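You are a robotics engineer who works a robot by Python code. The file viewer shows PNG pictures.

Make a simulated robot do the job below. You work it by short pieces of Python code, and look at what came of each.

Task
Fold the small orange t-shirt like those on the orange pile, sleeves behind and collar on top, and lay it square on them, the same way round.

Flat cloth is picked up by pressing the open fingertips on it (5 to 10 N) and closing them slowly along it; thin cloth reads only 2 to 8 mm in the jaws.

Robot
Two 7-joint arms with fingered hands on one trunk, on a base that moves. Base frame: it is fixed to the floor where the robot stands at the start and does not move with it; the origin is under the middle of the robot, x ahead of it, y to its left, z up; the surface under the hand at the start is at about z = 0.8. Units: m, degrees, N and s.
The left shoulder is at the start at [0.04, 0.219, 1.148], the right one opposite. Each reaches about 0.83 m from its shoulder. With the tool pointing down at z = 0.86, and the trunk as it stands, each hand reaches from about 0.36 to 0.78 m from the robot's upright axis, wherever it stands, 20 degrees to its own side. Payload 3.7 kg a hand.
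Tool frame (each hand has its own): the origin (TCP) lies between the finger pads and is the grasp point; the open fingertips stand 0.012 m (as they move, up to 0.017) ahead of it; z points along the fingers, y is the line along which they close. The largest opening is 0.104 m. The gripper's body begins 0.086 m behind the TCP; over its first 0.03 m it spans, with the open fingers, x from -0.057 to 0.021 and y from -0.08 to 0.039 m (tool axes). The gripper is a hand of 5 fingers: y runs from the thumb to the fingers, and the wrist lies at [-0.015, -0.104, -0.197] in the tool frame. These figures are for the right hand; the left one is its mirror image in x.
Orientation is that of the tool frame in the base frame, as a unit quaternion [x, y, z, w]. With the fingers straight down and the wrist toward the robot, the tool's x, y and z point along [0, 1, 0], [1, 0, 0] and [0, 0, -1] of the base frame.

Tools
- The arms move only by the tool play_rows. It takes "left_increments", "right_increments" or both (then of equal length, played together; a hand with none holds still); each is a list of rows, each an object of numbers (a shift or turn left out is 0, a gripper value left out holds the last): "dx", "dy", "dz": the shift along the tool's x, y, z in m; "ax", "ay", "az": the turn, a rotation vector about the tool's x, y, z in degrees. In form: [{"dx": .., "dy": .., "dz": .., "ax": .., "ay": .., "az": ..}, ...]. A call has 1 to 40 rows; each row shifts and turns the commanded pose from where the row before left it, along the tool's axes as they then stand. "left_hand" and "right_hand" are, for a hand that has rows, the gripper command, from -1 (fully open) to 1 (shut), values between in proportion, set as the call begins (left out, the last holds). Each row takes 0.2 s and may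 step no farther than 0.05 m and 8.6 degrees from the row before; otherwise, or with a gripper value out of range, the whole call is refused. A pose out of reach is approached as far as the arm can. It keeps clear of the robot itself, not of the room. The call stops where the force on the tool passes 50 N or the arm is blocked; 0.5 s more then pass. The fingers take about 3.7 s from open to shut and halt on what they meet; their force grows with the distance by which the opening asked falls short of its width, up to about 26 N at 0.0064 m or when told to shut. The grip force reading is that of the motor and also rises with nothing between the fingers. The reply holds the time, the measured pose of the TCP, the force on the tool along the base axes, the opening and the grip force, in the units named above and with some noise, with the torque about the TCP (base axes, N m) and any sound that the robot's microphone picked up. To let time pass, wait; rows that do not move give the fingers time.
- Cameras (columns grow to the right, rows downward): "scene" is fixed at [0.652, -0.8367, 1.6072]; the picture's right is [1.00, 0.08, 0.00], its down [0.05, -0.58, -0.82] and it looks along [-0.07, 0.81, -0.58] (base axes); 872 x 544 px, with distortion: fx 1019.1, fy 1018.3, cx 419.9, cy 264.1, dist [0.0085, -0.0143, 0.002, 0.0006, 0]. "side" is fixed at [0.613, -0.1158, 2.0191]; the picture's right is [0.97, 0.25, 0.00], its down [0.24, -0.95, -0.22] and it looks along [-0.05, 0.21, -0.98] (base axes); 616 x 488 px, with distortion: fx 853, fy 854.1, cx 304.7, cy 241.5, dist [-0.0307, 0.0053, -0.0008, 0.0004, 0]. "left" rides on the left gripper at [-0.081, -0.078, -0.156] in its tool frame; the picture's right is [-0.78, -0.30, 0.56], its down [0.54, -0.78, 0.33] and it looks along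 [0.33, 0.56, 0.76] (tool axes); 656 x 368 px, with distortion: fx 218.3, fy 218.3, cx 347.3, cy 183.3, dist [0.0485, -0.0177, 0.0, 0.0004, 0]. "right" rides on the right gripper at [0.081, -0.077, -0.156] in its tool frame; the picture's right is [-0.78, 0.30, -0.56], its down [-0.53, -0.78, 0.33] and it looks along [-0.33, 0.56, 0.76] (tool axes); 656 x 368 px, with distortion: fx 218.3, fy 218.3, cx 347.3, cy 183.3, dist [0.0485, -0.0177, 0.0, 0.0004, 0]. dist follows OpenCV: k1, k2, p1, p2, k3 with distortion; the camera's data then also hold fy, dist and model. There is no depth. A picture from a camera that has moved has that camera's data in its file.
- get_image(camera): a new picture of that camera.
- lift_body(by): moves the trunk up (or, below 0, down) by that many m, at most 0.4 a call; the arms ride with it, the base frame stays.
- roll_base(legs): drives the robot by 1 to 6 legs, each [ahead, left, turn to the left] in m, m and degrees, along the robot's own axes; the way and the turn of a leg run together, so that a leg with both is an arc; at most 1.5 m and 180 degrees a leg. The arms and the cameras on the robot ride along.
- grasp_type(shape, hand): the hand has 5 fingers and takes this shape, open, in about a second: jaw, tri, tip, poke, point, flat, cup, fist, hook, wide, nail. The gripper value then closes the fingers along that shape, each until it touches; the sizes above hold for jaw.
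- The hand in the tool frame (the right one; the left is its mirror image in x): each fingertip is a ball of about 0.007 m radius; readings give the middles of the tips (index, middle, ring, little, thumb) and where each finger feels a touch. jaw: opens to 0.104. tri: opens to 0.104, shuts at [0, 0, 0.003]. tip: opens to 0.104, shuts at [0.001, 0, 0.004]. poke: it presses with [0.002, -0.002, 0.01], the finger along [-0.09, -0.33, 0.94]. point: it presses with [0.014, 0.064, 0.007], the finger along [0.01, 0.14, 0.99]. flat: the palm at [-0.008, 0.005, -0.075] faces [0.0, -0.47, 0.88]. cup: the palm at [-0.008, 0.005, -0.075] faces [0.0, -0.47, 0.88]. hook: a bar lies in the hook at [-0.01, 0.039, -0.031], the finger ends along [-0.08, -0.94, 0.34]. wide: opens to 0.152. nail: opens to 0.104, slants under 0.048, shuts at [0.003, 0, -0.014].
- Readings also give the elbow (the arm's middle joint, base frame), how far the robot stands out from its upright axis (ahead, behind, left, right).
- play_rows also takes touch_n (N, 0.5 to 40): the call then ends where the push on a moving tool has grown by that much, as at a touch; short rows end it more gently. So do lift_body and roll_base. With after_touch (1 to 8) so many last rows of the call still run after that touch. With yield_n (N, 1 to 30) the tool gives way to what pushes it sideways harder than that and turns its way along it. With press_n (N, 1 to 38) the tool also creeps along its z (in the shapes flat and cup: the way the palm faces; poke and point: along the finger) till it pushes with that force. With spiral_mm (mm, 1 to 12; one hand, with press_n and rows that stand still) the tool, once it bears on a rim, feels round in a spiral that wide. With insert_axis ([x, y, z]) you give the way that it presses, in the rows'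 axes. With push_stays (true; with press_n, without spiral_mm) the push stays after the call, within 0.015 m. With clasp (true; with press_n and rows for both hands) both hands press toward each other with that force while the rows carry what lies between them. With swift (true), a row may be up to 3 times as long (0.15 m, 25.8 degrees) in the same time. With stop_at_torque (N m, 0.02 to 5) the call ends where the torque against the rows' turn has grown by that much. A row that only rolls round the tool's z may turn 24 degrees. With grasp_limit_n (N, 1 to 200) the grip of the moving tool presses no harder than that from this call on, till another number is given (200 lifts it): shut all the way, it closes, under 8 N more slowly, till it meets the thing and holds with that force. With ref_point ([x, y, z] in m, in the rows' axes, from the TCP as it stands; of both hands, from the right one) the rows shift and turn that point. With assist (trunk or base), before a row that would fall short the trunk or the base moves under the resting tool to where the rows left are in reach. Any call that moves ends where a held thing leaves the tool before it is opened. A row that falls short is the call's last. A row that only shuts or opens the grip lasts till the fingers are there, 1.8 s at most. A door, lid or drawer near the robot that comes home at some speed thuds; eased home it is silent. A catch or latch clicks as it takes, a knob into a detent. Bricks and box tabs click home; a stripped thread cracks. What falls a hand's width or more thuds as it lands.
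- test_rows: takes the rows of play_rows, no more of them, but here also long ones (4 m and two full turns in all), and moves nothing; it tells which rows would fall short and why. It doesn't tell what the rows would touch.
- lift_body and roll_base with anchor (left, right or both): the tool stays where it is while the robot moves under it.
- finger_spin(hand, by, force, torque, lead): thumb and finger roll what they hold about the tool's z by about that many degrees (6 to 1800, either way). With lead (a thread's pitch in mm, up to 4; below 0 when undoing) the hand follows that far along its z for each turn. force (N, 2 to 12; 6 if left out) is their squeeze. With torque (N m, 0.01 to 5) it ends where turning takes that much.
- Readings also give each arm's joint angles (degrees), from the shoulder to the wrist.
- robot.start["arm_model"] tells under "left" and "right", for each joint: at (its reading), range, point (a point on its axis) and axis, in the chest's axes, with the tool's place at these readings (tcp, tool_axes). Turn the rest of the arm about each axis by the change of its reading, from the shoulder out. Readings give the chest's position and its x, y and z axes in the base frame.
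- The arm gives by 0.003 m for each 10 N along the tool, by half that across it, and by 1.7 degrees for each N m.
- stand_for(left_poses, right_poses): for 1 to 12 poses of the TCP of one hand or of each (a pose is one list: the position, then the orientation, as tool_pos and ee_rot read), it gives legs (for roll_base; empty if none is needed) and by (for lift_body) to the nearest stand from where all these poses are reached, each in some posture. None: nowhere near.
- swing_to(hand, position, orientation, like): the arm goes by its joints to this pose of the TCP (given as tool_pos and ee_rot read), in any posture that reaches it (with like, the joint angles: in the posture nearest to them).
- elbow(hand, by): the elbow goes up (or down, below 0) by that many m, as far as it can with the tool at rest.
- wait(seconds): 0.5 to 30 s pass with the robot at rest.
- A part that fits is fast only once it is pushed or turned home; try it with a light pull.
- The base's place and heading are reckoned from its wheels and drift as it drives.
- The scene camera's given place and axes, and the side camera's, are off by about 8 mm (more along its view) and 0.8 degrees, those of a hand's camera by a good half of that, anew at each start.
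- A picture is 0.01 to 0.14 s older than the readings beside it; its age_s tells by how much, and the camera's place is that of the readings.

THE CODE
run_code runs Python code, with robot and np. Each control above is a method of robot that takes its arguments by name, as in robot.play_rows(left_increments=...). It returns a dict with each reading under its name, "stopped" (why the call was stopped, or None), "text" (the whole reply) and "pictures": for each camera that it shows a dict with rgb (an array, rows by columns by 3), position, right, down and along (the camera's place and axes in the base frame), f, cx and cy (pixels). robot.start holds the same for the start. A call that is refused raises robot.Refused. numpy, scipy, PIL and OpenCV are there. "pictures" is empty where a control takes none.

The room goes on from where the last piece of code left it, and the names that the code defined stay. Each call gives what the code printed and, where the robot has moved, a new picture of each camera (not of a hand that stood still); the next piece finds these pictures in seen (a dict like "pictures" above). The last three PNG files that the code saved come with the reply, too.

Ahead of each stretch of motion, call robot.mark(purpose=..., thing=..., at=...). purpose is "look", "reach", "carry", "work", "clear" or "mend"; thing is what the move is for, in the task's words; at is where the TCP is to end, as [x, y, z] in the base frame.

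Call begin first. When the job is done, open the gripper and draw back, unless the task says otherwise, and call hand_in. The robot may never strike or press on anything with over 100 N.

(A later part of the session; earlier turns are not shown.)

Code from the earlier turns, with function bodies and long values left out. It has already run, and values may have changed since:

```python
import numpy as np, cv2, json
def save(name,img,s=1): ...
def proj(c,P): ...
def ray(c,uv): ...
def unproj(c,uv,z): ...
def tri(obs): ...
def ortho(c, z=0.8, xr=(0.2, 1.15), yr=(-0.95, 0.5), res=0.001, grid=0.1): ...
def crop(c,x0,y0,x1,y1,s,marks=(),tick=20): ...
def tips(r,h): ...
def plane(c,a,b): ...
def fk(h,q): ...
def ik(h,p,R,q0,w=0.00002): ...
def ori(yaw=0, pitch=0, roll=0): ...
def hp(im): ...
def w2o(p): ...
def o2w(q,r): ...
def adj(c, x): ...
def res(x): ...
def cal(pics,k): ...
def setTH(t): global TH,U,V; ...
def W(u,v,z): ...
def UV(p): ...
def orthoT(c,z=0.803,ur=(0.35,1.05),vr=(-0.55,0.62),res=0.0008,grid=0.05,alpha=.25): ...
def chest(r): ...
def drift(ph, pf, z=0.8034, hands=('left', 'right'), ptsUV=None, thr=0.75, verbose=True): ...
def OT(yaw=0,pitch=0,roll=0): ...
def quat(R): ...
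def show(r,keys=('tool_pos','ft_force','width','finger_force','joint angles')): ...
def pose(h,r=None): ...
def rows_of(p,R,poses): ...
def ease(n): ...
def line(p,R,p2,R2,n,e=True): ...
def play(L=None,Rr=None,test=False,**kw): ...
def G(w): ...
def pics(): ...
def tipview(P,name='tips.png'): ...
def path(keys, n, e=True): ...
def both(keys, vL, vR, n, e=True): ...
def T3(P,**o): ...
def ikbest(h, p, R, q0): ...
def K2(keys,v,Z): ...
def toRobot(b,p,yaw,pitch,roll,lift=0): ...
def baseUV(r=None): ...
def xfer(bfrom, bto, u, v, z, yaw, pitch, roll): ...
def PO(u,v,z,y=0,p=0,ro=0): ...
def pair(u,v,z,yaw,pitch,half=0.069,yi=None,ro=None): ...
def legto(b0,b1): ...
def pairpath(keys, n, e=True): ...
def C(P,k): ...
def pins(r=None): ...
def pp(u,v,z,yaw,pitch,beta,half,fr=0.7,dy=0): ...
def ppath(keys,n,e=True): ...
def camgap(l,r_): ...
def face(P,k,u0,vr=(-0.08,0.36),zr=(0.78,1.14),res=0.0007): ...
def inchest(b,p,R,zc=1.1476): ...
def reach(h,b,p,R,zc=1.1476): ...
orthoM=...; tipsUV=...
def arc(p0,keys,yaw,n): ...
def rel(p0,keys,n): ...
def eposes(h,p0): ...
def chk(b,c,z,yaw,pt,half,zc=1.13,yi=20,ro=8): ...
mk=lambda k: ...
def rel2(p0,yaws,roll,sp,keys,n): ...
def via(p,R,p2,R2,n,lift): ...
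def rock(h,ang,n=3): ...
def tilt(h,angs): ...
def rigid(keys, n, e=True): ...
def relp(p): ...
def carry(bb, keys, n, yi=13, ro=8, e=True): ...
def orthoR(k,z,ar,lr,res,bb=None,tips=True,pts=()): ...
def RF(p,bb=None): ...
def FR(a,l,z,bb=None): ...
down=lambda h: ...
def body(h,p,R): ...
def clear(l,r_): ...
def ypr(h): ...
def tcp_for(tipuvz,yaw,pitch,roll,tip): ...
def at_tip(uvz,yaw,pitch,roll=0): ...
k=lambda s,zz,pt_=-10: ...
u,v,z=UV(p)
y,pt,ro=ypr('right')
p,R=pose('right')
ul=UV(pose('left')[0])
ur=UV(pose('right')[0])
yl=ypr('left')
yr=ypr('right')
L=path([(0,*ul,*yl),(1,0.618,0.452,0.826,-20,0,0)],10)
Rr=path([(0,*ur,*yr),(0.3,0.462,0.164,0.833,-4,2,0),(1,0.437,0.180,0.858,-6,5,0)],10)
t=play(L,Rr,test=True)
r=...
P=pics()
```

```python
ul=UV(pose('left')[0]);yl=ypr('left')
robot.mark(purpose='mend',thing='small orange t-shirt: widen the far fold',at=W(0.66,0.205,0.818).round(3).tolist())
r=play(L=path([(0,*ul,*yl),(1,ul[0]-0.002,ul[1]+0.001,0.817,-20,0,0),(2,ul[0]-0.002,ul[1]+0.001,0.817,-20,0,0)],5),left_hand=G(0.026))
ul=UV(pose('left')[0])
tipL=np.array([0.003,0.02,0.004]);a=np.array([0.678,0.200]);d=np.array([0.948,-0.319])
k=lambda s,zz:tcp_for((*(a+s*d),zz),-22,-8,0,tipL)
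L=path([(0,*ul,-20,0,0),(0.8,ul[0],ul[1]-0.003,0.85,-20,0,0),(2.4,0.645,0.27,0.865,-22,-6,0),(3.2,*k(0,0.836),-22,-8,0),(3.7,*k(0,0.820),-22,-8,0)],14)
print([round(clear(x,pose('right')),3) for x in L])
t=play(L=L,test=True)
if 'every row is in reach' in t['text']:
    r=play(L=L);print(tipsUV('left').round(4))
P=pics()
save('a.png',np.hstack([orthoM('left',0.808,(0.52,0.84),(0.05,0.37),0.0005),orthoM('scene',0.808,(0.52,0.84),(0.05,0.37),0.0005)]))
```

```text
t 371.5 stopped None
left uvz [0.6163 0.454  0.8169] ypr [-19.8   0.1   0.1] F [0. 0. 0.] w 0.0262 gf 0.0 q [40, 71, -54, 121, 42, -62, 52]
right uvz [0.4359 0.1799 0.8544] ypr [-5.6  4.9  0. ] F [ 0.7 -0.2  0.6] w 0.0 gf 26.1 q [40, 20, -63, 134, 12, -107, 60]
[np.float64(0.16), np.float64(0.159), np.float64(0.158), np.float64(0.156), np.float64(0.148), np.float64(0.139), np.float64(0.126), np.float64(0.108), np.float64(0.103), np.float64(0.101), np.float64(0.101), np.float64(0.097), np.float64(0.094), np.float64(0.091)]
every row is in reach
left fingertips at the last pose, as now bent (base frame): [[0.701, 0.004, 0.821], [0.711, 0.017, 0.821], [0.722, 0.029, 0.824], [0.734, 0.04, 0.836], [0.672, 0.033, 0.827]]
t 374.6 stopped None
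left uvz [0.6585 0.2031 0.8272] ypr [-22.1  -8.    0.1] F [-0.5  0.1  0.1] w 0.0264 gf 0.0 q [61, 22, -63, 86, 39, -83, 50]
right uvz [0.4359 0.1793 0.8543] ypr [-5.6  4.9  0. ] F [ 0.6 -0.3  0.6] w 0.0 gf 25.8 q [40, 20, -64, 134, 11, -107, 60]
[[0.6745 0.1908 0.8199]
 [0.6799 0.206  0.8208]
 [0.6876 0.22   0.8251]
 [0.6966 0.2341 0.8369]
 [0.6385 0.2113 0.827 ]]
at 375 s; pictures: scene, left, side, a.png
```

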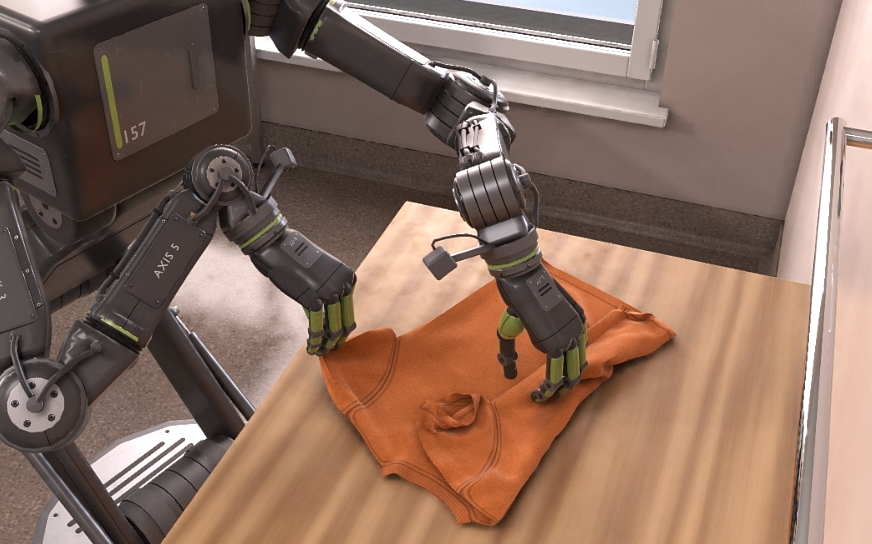

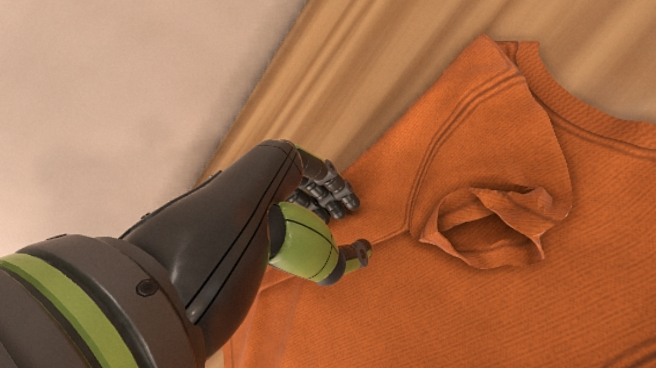

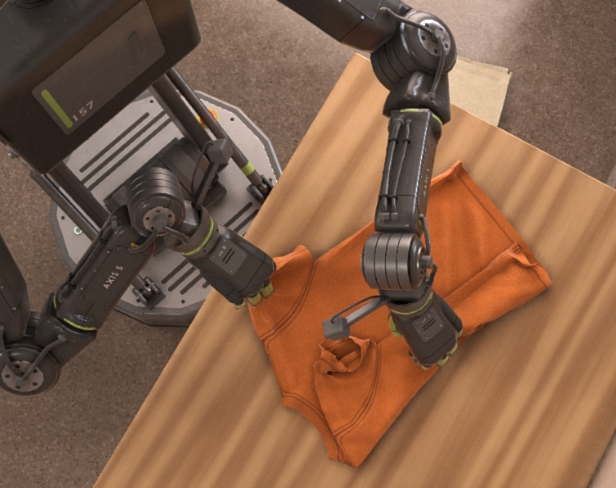

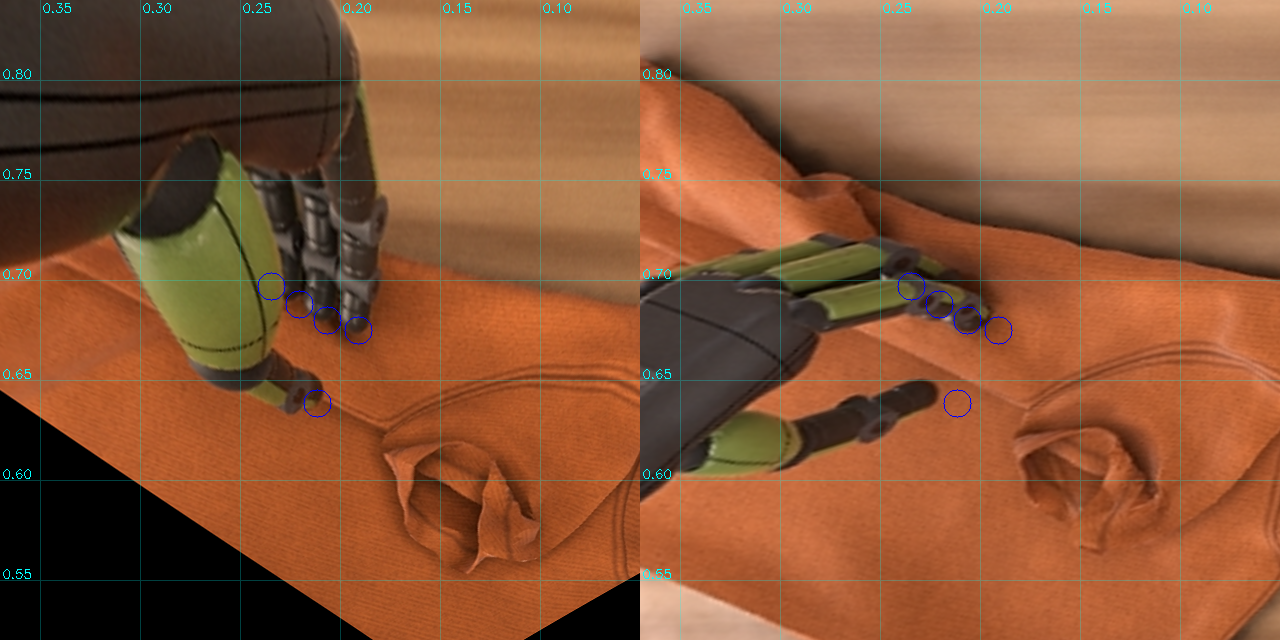

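```python
p,R=pose('left')
r=play(L=line(p,R,p+[0,0,-0.0085],R,2))
p,R=pose('left')
r=play(L=line(p,R,p+W(*(0.052*d),0),R,8),press_n=1.5,insert_axis=down('left'))
P=pics()
save('a.png',np.hstack([orthoM('side',0.806,(0.40,0.86),(-0.03,0.50),0.0007),orthoM('left',0.806,(0.40,0.86),(-0.03,0.35),0.0007)]))
```

```text
t 375.4 stopped None
left uvz [0.6584 0.2031 0.8193] ypr [-22.1  -8.    0.1] F [-0.5 -0.1  0.5] w 0.0264 gf 0.1 q [60, 22, -63, 85, 39, -82, 50]
right uvz [0.4359 0.1793 0.8543] ypr [-5.6  4.9  0. ] F [ 0.6 -0.2  0.7] w 0.0 gf 26.3 q [40, 20, -64, 134, 11, -107, 60]
t 377.5 stopped None
left uvz [0.7077 0.1876 0.8166] ypr [-22.1  -8.    0.1] F [-1.1  0.1  1.1] w 0.0266 gf 0.0 q [64, 16, -62, 69, 40, -76, 42]
right uvz [0.4358 0.1793 0.8544] ypr [-5.6  4.9  0. ] F [ 0.6 -0.3  0.6] w 0.0 gf 26.2 q [40, 20, -64, 134, 11, -107, 60]
at 378 s; pictures: scene, left, side, a.png
```

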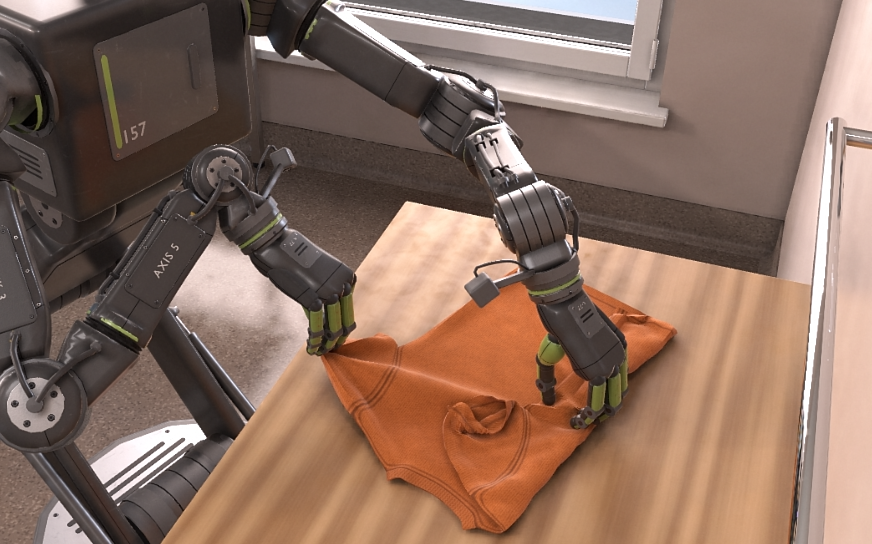

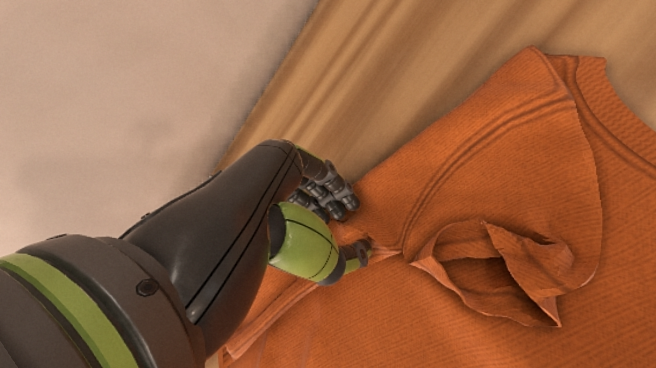

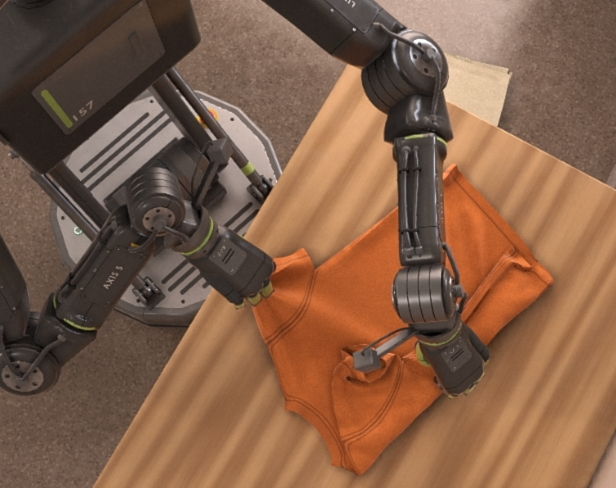

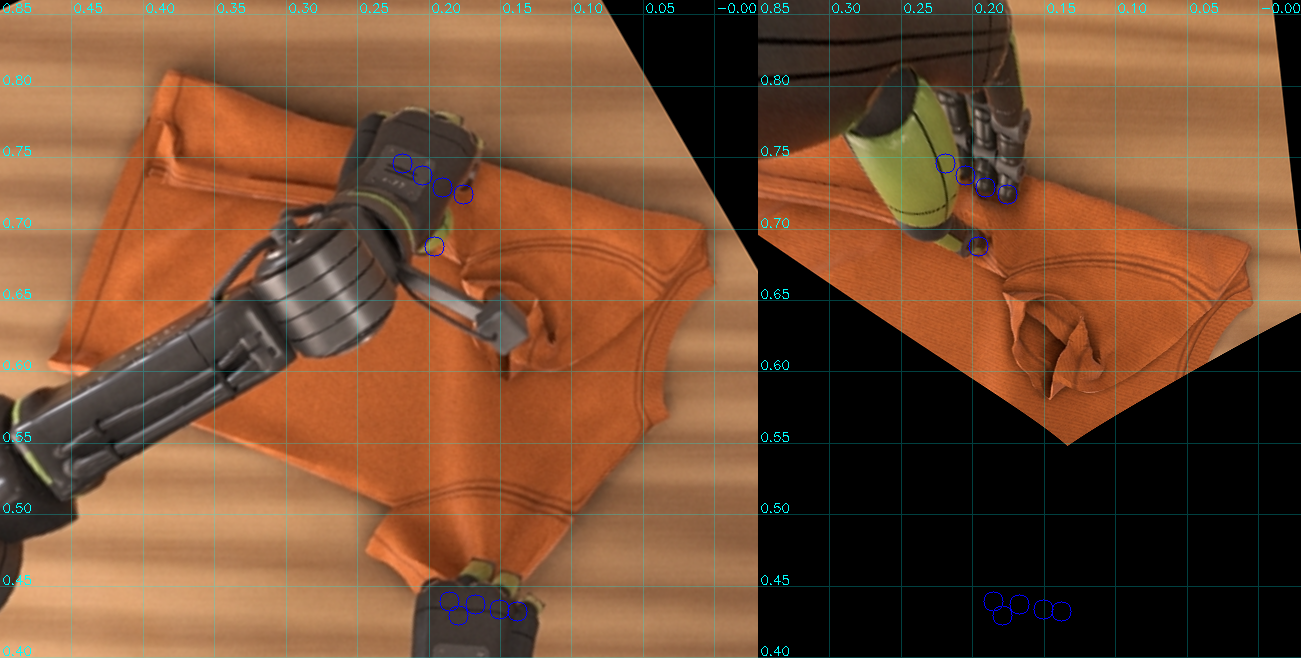

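```python
p,R=pose('left')
r=play(L=line(p,R,p+W(*(0.012*d),0),R,3),press_n=1.5,insert_axis=down('left'))
ul=UV(pose('left')[0])
robot.mark(purpose='reach',thing='small orange t-shirt: near hem corner',at=W(0.604,0.443,0.812).round(3).tolist())
L=path([(0,*ul,-22,-8,0),(0.7,ul[0],ul[1]+0.002,0.85,-22,-7,0),(2.4,0.635,0.385,0.868,-22,-2,0),(3.3,0.604,0.441,0.84,-22,0,0)],13)
t=play(L=L,test=True)
if 'every row is in reach' in t['text']:
    r=play(L=L)
P=pics()
save('a.png',orthoM('side',0.806,(0.38,0.90),(-0.05,0.55),0.0006))
save('b.png',np.hstack([orthoM('left',0.805,(0.54,0.70),(0.36,0.52),0.00025),orthoM('scene',0.805,(0.54,0.70),(0.36,0.52),0.00025)]))
```

```text
t 378.5 stopped None
left uvz [0.719  0.1832 0.8175] ypr [-22.1  -7.9   0. ] F [-0.8  0.4  1.1] w 0.0253 gf 0.0 q [65, 14, -62, 65, 40, -75, 40]
right uvz [0.4359 0.1791 0.8543] ypr [-5.6  4.9  0. ] F [ 0.8 -0.2  0.6] w 0.0 gf 25.9 q [40, 20, -64, 134, 11, -107, 60]
every row is in reach
left fingertips at the last pose, as now bent (base frame): [[0.711, 0.247, 0.834], [0.722, 0.26, 0.834], [0.732, 0.273, 0.838], [0.743, 0.285, 0.85], [0.682, 0.277, 0.835]]
Traceback (most recent call last):
  File "code165", line 8, in <module>
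    r=play(L=L)
  File "code13", line 22, in play
    r=robot.play_rows(**a,**kw);show(r);return r
Refused: row 7 steps farther than a row can; nothing moved
at 379 s; pictures: scene, left, side
```

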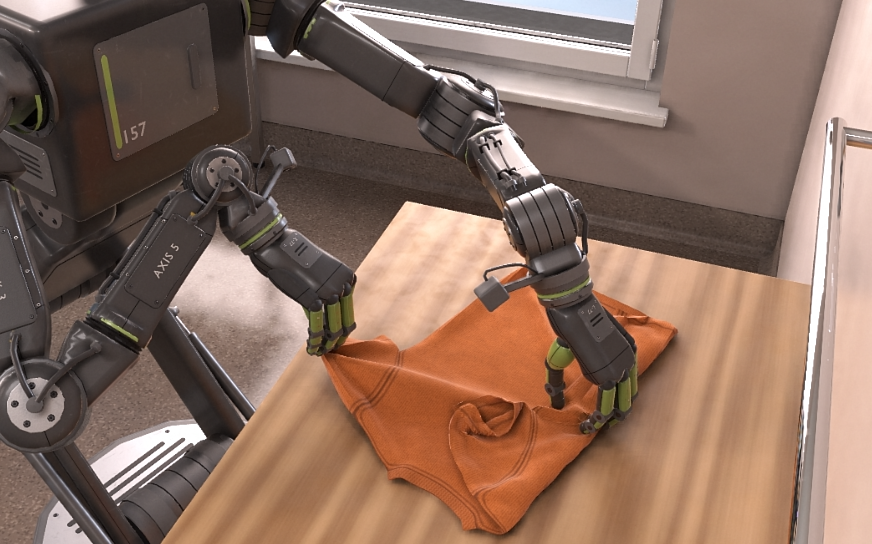

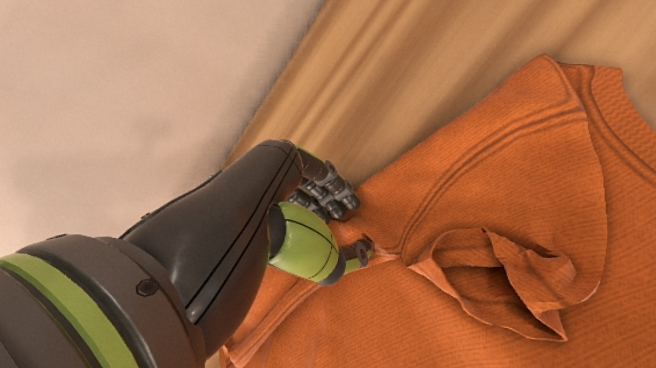

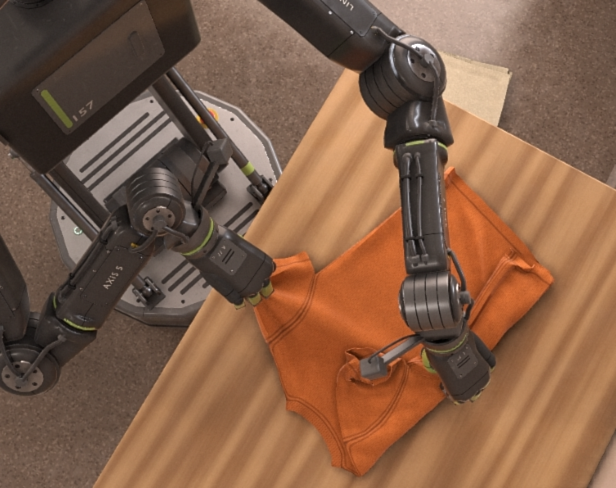

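```python
L=path([(0,*ul,-22,-8,0),(0.6,ul[0],ul[1]+0.002,0.85,-22,-7,0),(2.8,0.635,0.385,0.868,-22,-2,0),(3.7,0.604,0.441,0.84,-22,0,0)],15)
r=play(L=L)
P=pics()
save('a.png',orthoM('side',0.806,(0.38,0.90),(-0.05,0.55),0.0006))
save('b.png',np.hstack([orthoM('left',0.805,(0.54,0.70),(0.36,0.52),0.00025),orthoM('scene',0.805,(0.54,0.70),(0.36,0.52),0.00025)]))
```

```text
t 382.1 stopped None
left uvz [0.6023 0.4416 0.839 ] ypr [-21.9  -0.2  -0.2] F [-0.5  0.2  0.1] w 0.028 gf 0.0 q [39, 70, -50, 125, 45, -66, 51]
right uvz [0.4362 0.1799 0.8546] ypr [-5.6  4.9  0. ] F [ 0.9 -0.2  0.6] w 0.0 gf 25.9 q [40, 20, -64, 134, 12, -107, 60]
at 382 s; pictures: scene, left, side, a.png, b.png
```

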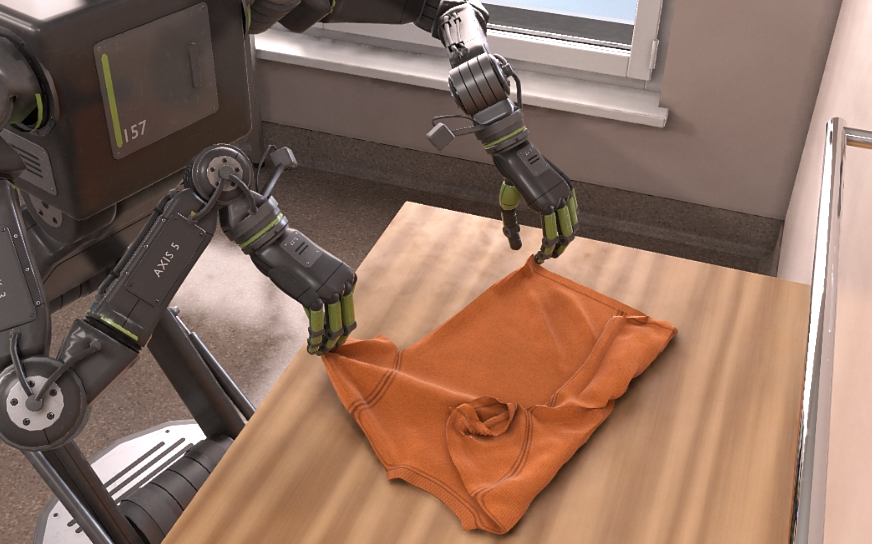

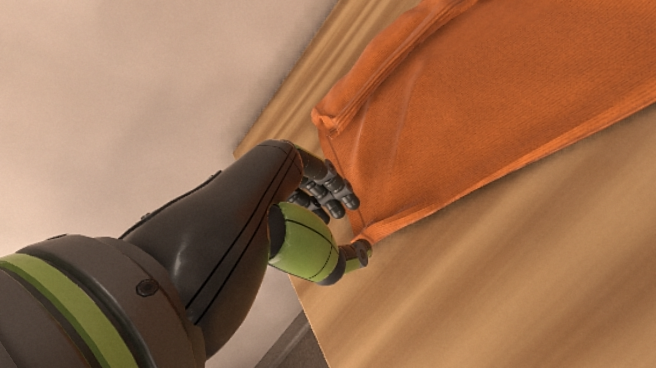

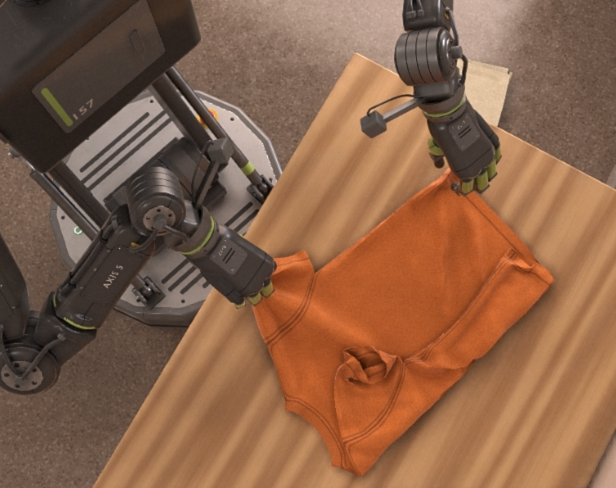

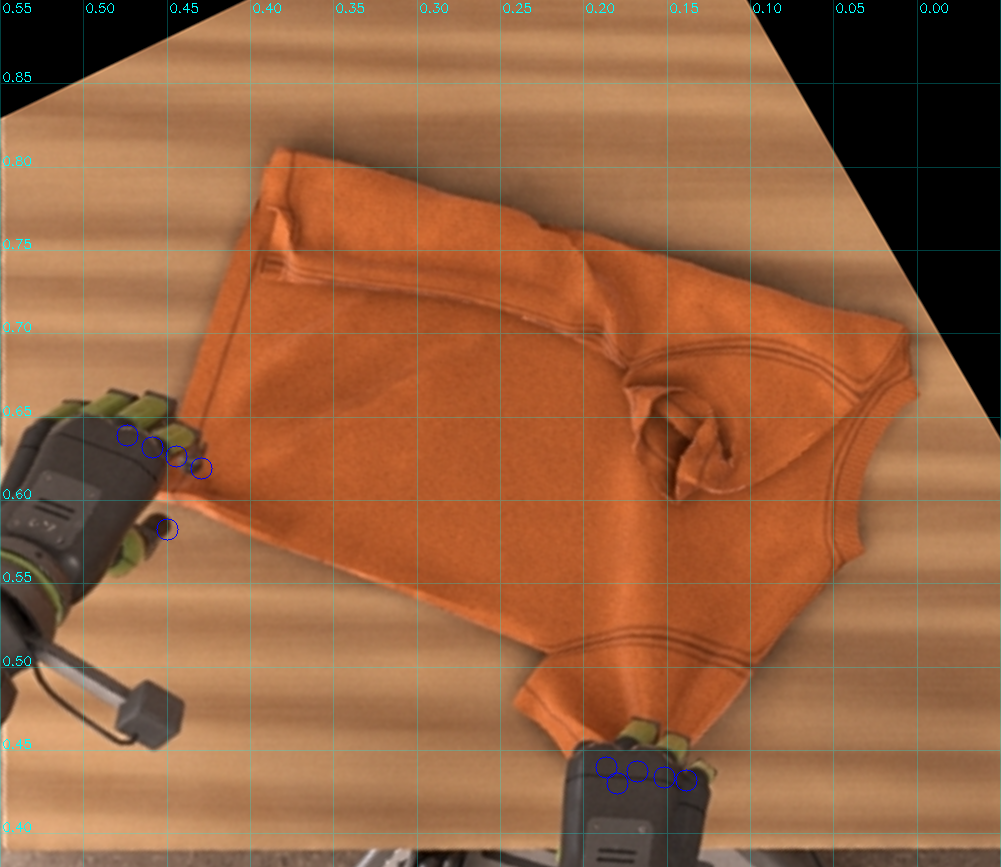

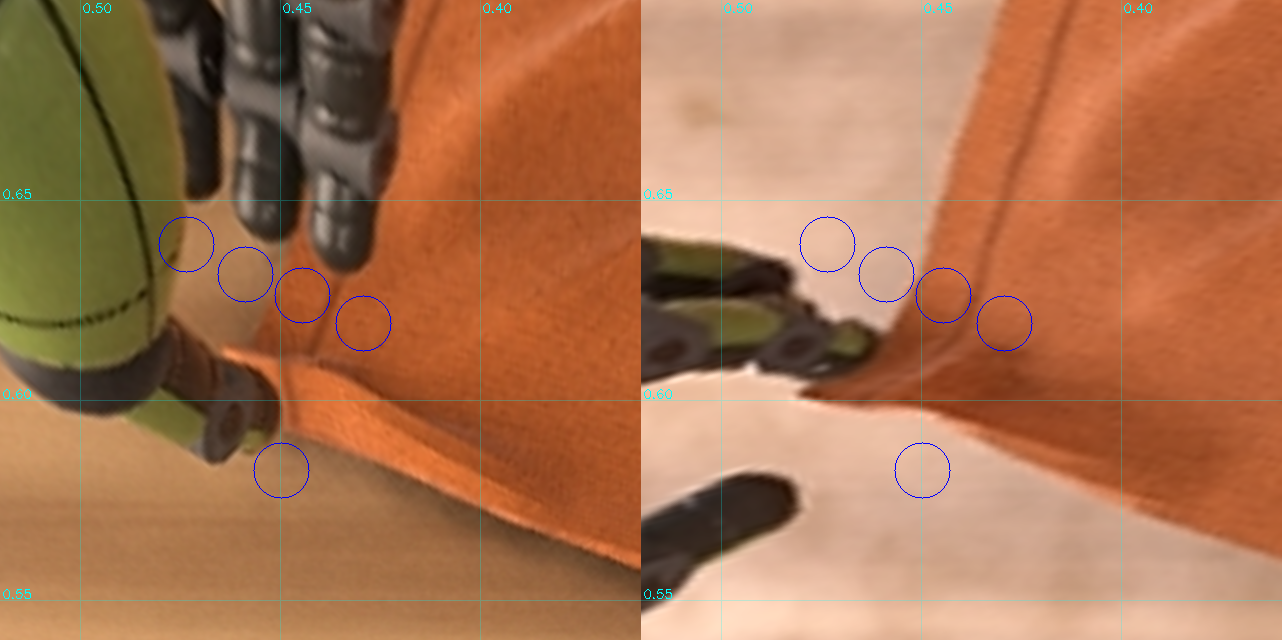

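```python
p,R=pose('left')
r=play(L=line(p,R,W(0.6005,0.4355,0.818),OT(-20,0,0),3))
r=robot.play_rows(left_increments=[{}]*5,press_n=7);show(r)
r=robot.play_rows(left_increments=[{}]*7,press_n=7,left_hand=1);show(r)
P=pics();tipview(P)
save('a.png',orthoM('side',0.806,(0.38,0.90),(-0.05,0.55),0.0006))
```

```text
t 383.2 stopped None
left uvz [0.6009 0.4352 0.8174] ypr [-20.1   0.1   0.1] F [-0.5  0.1  0.3] w 0.028 gf 0.0 q [37, 68, -52, 124, 39, -66, 54]
right uvz [0.436  0.1801 0.8549] ypr [-5.6  4.9  0. ] F [ 0.8 -0.1  0.6] w 0.0 gf 26.2 q [40, 20, -64, 134, 12, -107, 60]
t 384.5 stopped None
left uvz [0.6024 0.4349 0.8094] ypr [-20.1   0.7   0. ] F [0.  0.  8.3] w 0.0257 gf 0.0 q [36, 68, -52, 123, 37, -65, 55]
right uvz [0.4354 0.1802 0.8549] ypr [-5.6  4.9  0. ] F [ 0.7 -0.2  0.6] w 0.0 gf 25.8 q [40, 20, -64, 134, 12, -107, 60]
t 387.2 stopped None
left uvz [0.6014 0.4357 0.8099] ypr [-20.    0.5   0.1] F [-0.1  0.9  6.7] w 0.0 gf 26.3 q [36, 68, -52, 123, 38, -65, 55]
right uvz [0.4356 0.1804 0.8549] ypr [-5.6  4.9  0. ] F [ 0.7 -0.2  0.7] w 0.0 gf 26.2 q [40, 20, -64, 134, 12, -107, 60]
at 387 s; pictures: scene, left, side, tips.png, a.png
```

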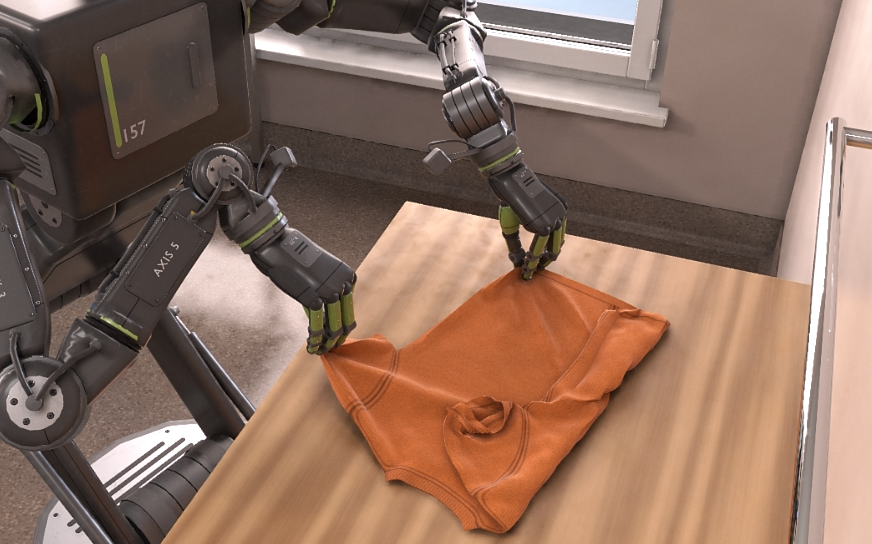

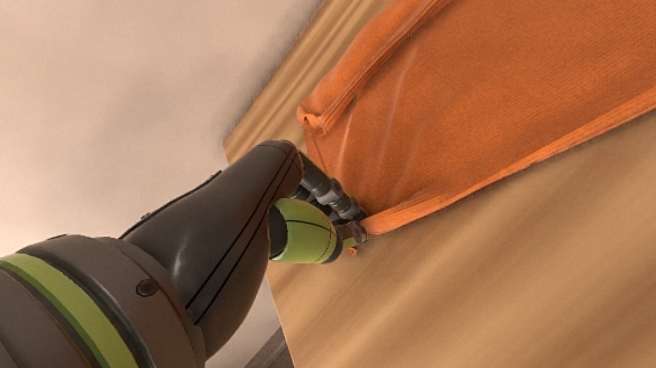

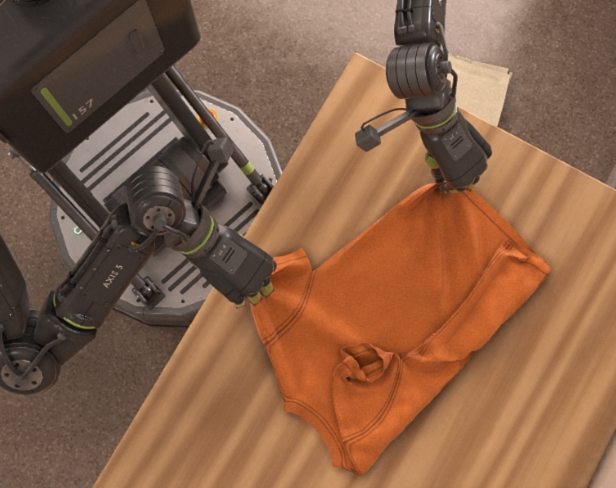

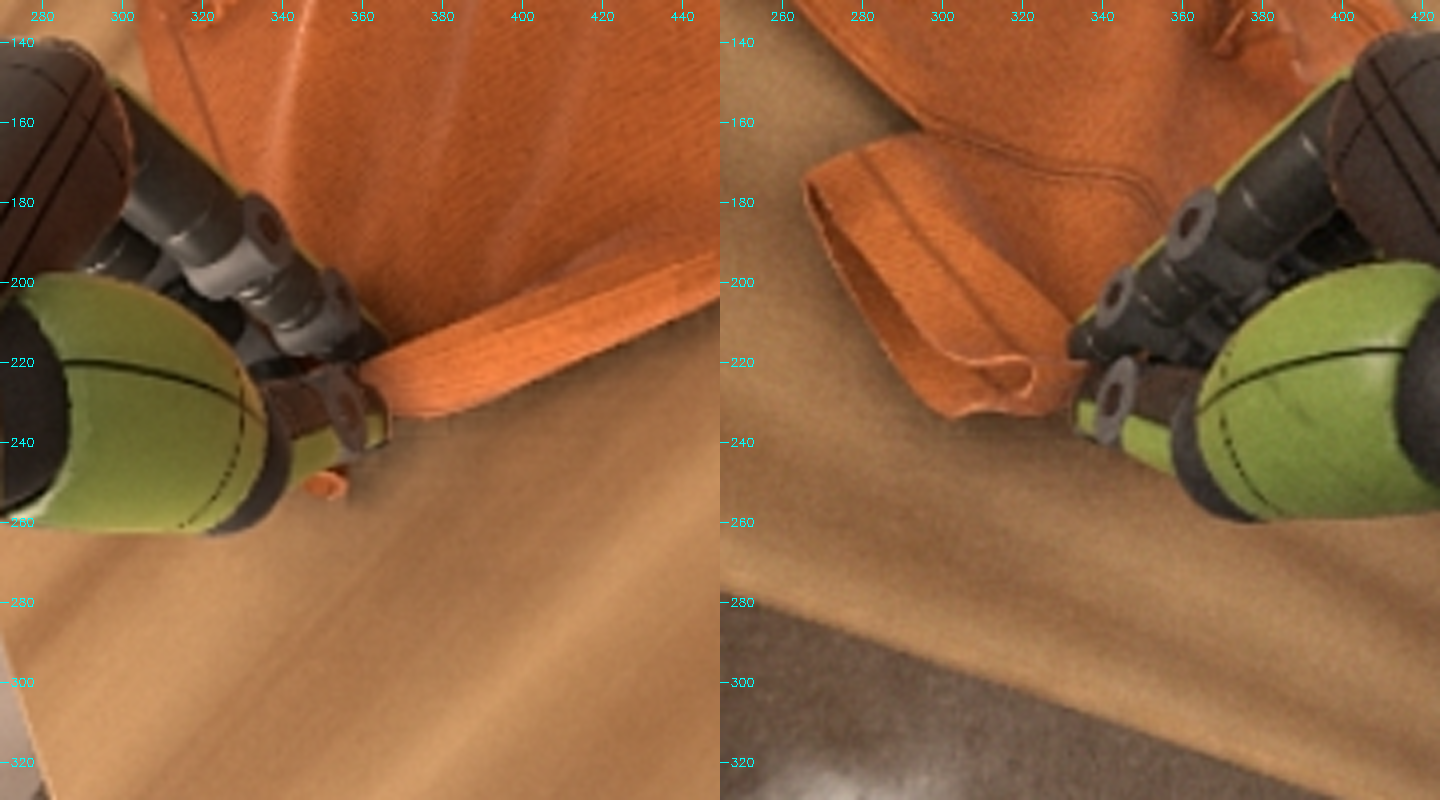

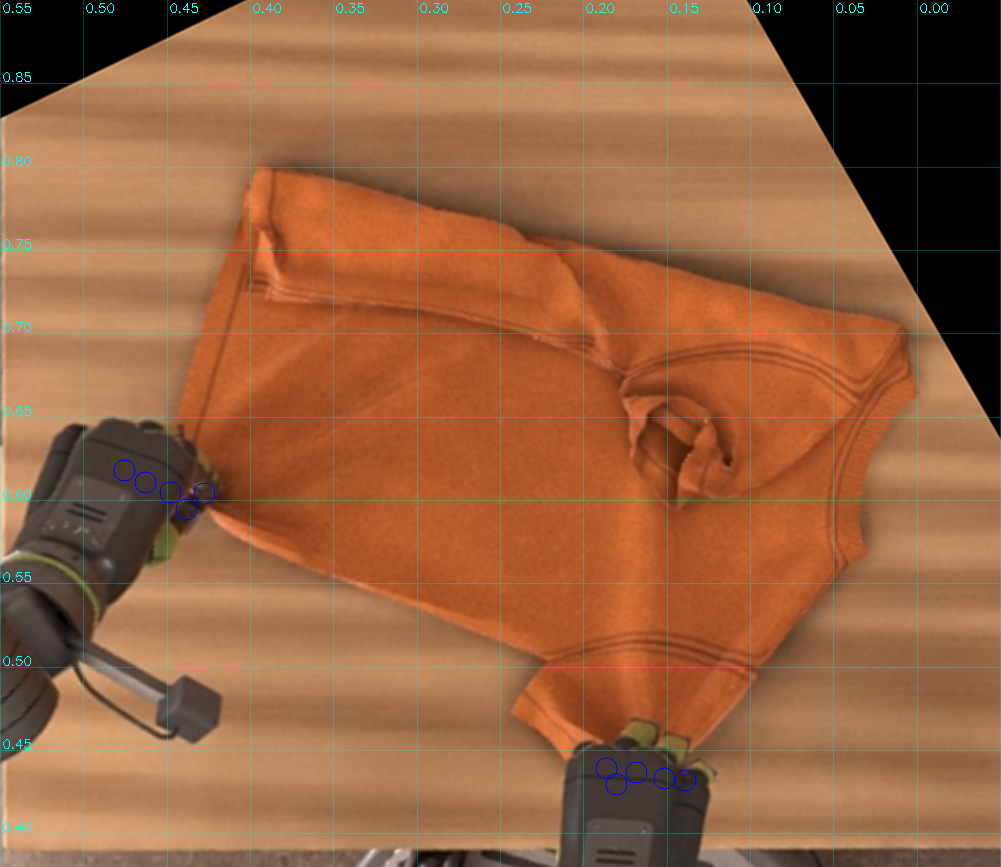

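```python
F0=np.array([0.705,0.007]);ax=np.array([0.238,0.971]);nn=np.array([0.971,-0.238])
S2=lambda al,lat:F0+al*ax+lat*nn
ul=UV(pose('left')[0]);ur=UV(pose('right')[0]);yl=ypr('left');yr=ypr('right')
robot.mark(purpose='work',thing='small orange t-shirt: fold the near side and sleeve behind',at=W(*S2(0.10,-0.055),0.85).round(3).tolist())
Rr=path([(0,*ur,*yr),(1,*S2(0.102,-0.268),0.905,-8,2,0),(2,*S2(0.10,-0.19),0.942,-10,-5,0),(3,*S2(0.098,-0.115),0.925,-12,-12,0),(4,*S2(0.098,-0.066),0.868,-13,-17,0)],20)
L=path([(0,*ul,*yl),(1,*S2(0.394,-0.202),0.832,-18,0,0),(2,*S2(0.395,-0.18),0.853,-16,-5,0),(3,*S2(0.395,-0.158),0.853,-15,-11,0),(4,*S2(0.395,-0.143),0.84,-14,-16,0)],20)
print([round(np.linalg.norm(a[0]-b[0]),3) for a,b in zip(L,Rr)])
t=play(L,Rr,test=True)
if 'every row is in reach' in t['text']:
    r=play(L,Rr)
P=pics()
def orthoS(k,z,alr=(-0.06,0.48),latr=(-0.27,0.07),res=0.0005,tips=True):
    Ls=np.arange(latr[1],latr[0],-res);As=np.arange(alr[1],alr[0],-res);Ag,Lg=np.meshgrid(As,Ls);c=C(P,k)
    uv=proj(c,W(*F0,z)+Ag[...,None]*W(*ax,0)+Lg[...,None]*W(*nn,0)).astype(np.float32);im=cv2.remap(c['rgb'],uv[...,0],uv[...,1],cv2.INTER_CUBIC).copy();ov=im.copy()
    for x in np.arange(np.ceil(latr[0]/.05)*.05,latr[1],.05):
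        y=int(round((latr[1]-x)/res));cv2.line(ov,(0,y),(im.shape[1],y),(0,255,255),1)
        for I in(im,ov):cv2.putText(I,'%.2f'%x,(2,y-2),0,.42,(0,255,255),1)
    for x in np.arange(np.ceil(alr[0]/.05)*.05,alr[1],.05):
        y=int(round((alr[1]-x)/res));cv2.line(ov,(y,0),(y,im.shape[0]),(0,255,255),1)
        for I in(im,ov):cv2.putText(I,'%.2f'%x,(y+2,12),0,.42,(0,255,255),1)
    im=cv2.addWeighted(im,.75,ov,.25,0)
    if tips:
        for h in('left','right'):
            for t in tipsUV(h):
                q=t[:2]-F0;cv2.circle(im,(int((alr[1]-q@ax)/res),int((latr[1]-q@nn)/res)),int(0.007/res),(0,0,255),1)
    return im
save('a.png',np.vstack([orthoS('side',0.806),orthoS('scene',0.806)]))
```

```text
[np.float64(0.308), np.float64(0.309), np.float64(0.309), np.float64(0.309), np.float64(0.308), np.float64(0.308), np.float64(0.308), np.float64(0.308), np.float64(0.308), np.float64(0.308), np.float64(0.308), np.float64(0.308), np.float64(0.308), np.float64(0.309), np.float64(0.309), np.float64(0.308), np.float64(0.308), np.float64(0.308), np.float64(0.308), np.float64(0.308)]
every row is in reach
left fingertips at the last pose, as now bent (base frame): [[0.749, 0.225, 0.83], [0.755, 0.244, 0.833], [0.763, 0.257, 0.836], [0.775, 0.267, 0.847], [0.742, 0.237, 0.834]]
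right fingertips at the last pose, as now bent (base frame): [[0.675, -0.061, 0.863], [0.666, -0.076, 0.864], [0.658, -0.09, 0.868], [0.655, -0.105, 0.879], [0.664, -0.063, 0.866]]
t 391.8 stopped None
left uvz [0.6603 0.4247 0.8356] ypr [-14.  -16.2   0. ] F [-0.3  0.   0. ] w 0.0 gf 26.1 q [53, 52, -51, 100, 56, -85, 42]
right uvz [0.6639 0.1158 0.8675] ypr [-13.2 -16.9  -0. ] F [0.4 0.1 0.6] w 0.0 gf 26.2 q [73, 4, -62, 58, 47, -87, 40]
at 392 s; pictures: scene, right, left, side, a.png
```

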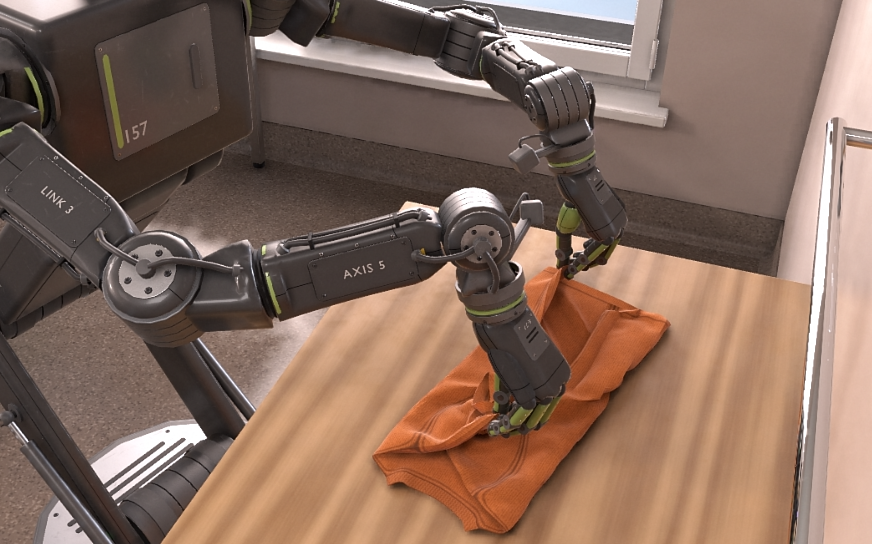

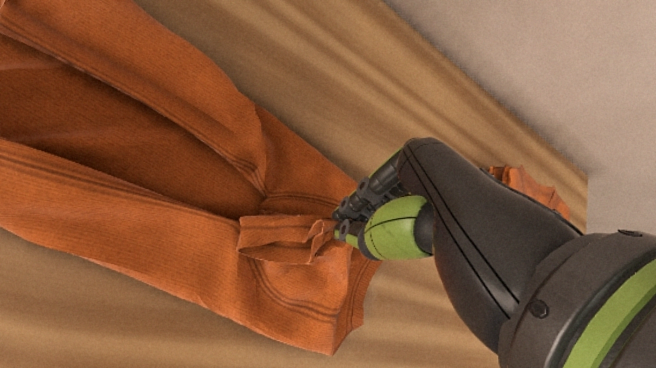

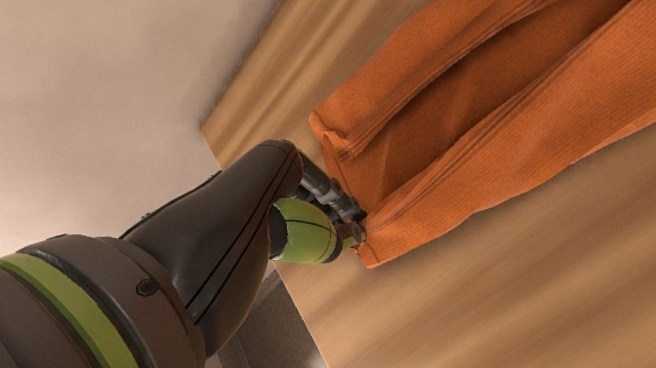

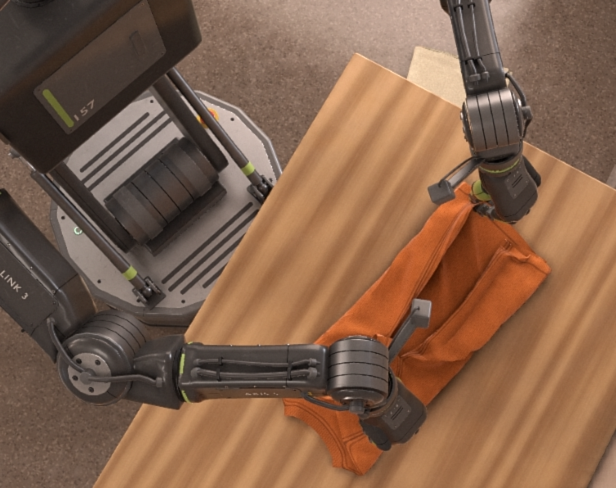

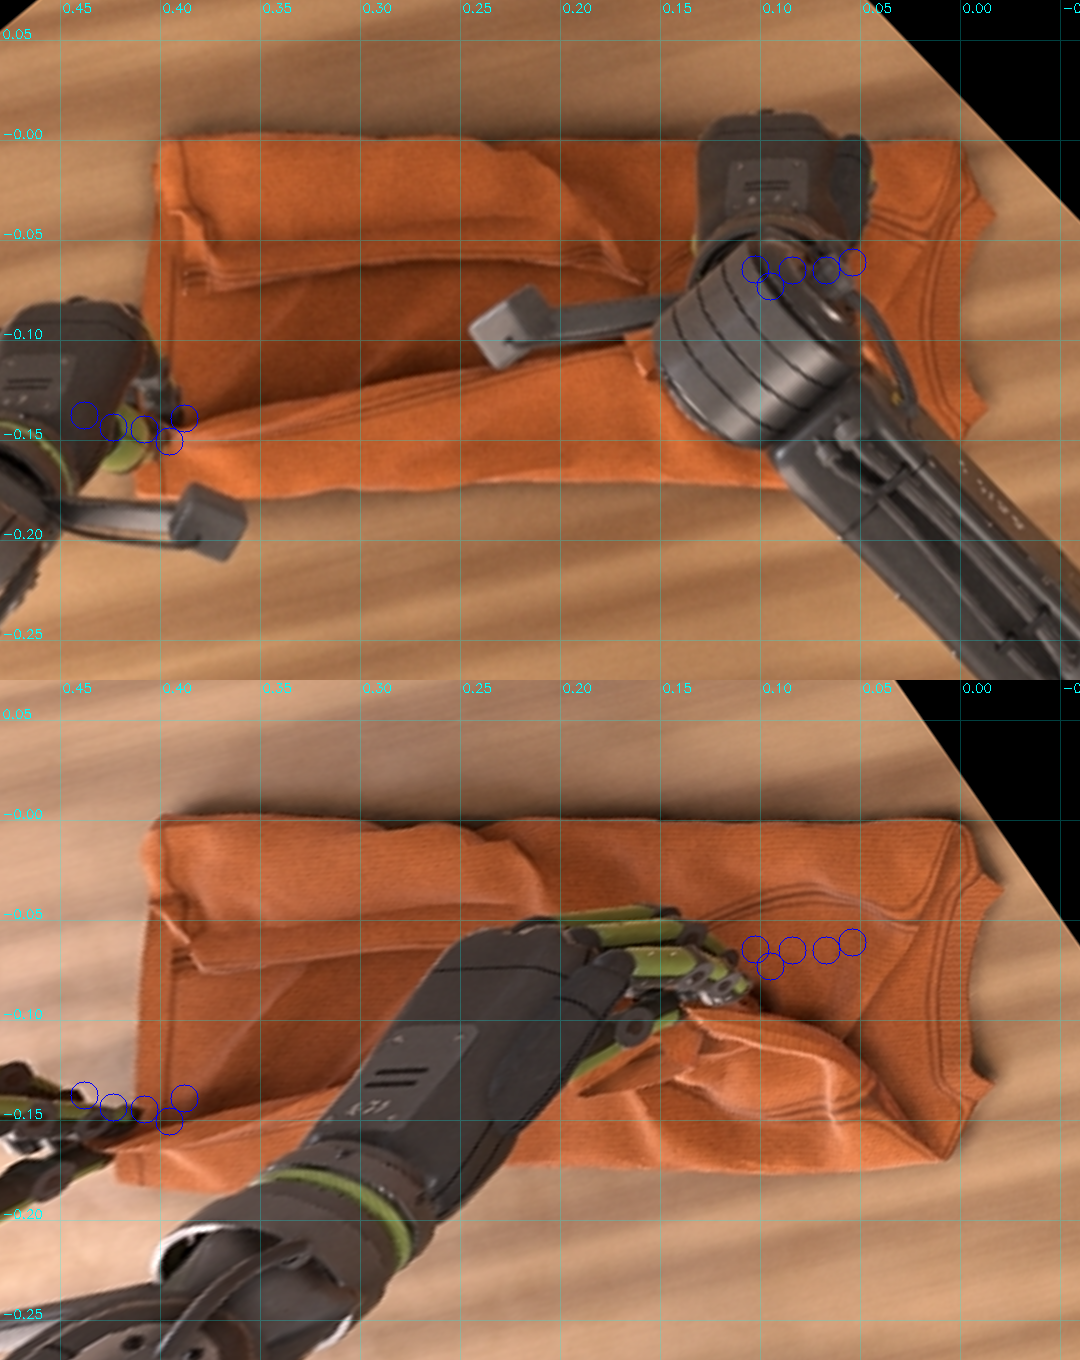

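```python
ul=UV(pose('left')[0]);ur=UV(pose('right')[0]);yl=ypr('left');yr=ypr('right')
L=path([(0,*ul,*yl),(1,*S2(0.395,-0.127),0.826,-14,-16,0)],5)
Rr=path([(0,*ur,*yr),(1,*S2(0.098,-0.064),0.838,-13,-17,0)],5)
r=play(L,Rr)
P=pics();i0=orthoS('side',0.806)
robot.mark(purpose='clear',thing='small orange t-shirt: let the near side go',at=W(*S2(0.098,-0.02),0.88).round(3).tolist())
ul=UV(pose('left')[0]);ur=UV(pose('right')[0])
L=path([(0,*ul,-14,-16,0),(1,*S2(0.395,-0.123),0.826,-14,-14,0),(2,*S2(0.395,-0.105),0.824,-14,-6,0),(3,*S2(0.395,-0.078),0.826,-14,4,0),(4,*S2(0.395,-0.068),0.86,-14,6,0)],14)
Rr=path([(0,*ur,-13,-17,0),(1,*S2(0.098,-0.061),0.838,-13,-15,0),(2,*S2(0.098,-0.046),0.838,-13,-7,0),(3,*S2(0.098,-0.022),0.842,-13,3,0),(4,*S2(0.098,-0.015),0.878,-13,6,0)],14)
t=play(L,Rr,test=True)
if 'every row is in reach' in t['text']:
    r=play(L,Rr,left_hand=G(0.026),right_hand=G(0.026))
P=pics()
save('a.png',np.vstack([i0,orthoS('side',0.806)]))
```

```text
t 396.5 stopped None
left uvz [0.6757 0.4208 0.8259] ypr [-14.1 -16.2  -0. ] F [-0.4 -0.   0. ] w 0.0 gf 25.8 q [53, 50, -52, 96, 55, -84, 40]
right uvz [0.6674 0.1182 0.8386] ypr [-13.2 -16.9  -0. ] F [ 0.5 -0.4  0.5] w 0.0 gf 26.0 q [70, 3, -62, 55, 46, -83, 40]
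every row is in reach
left fingertips at the last pose, as now bent (base frame): [[0.816, 0.187, 0.856], [0.821, 0.207, 0.857], [0.829, 0.22, 0.86], [0.836, 0.233, 0.873], [0.809, 0.199, 0.856]]
right fingertips at the last pose, as now bent (base frame): [[0.721, -0.085, 0.874], [0.712, -0.101, 0.874], [0.702, -0.114, 0.878], [0.695, -0.126, 0.89], [0.709, -0.087, 0.873]]
t 399.7 stopped None
left uvz [0.7328 0.4066 0.8608] ypr [-13.8   6.1  -0.1] F [-0.3 -0.3  0. ] w 0.0274 gf 0.0 q [50, 52, -49, 101, 38, -69, 45]
right uvz [0.7129 0.1058 0.8778] ypr [-12.6   5.6  -0. ] F [ 0.5 -0.3  0.2] w 0.0286 gf 0.1 q [69, 8, -65, 69, 31, -72, 49]
at 400 s; pictures: scene, right, left, side, a.png
```

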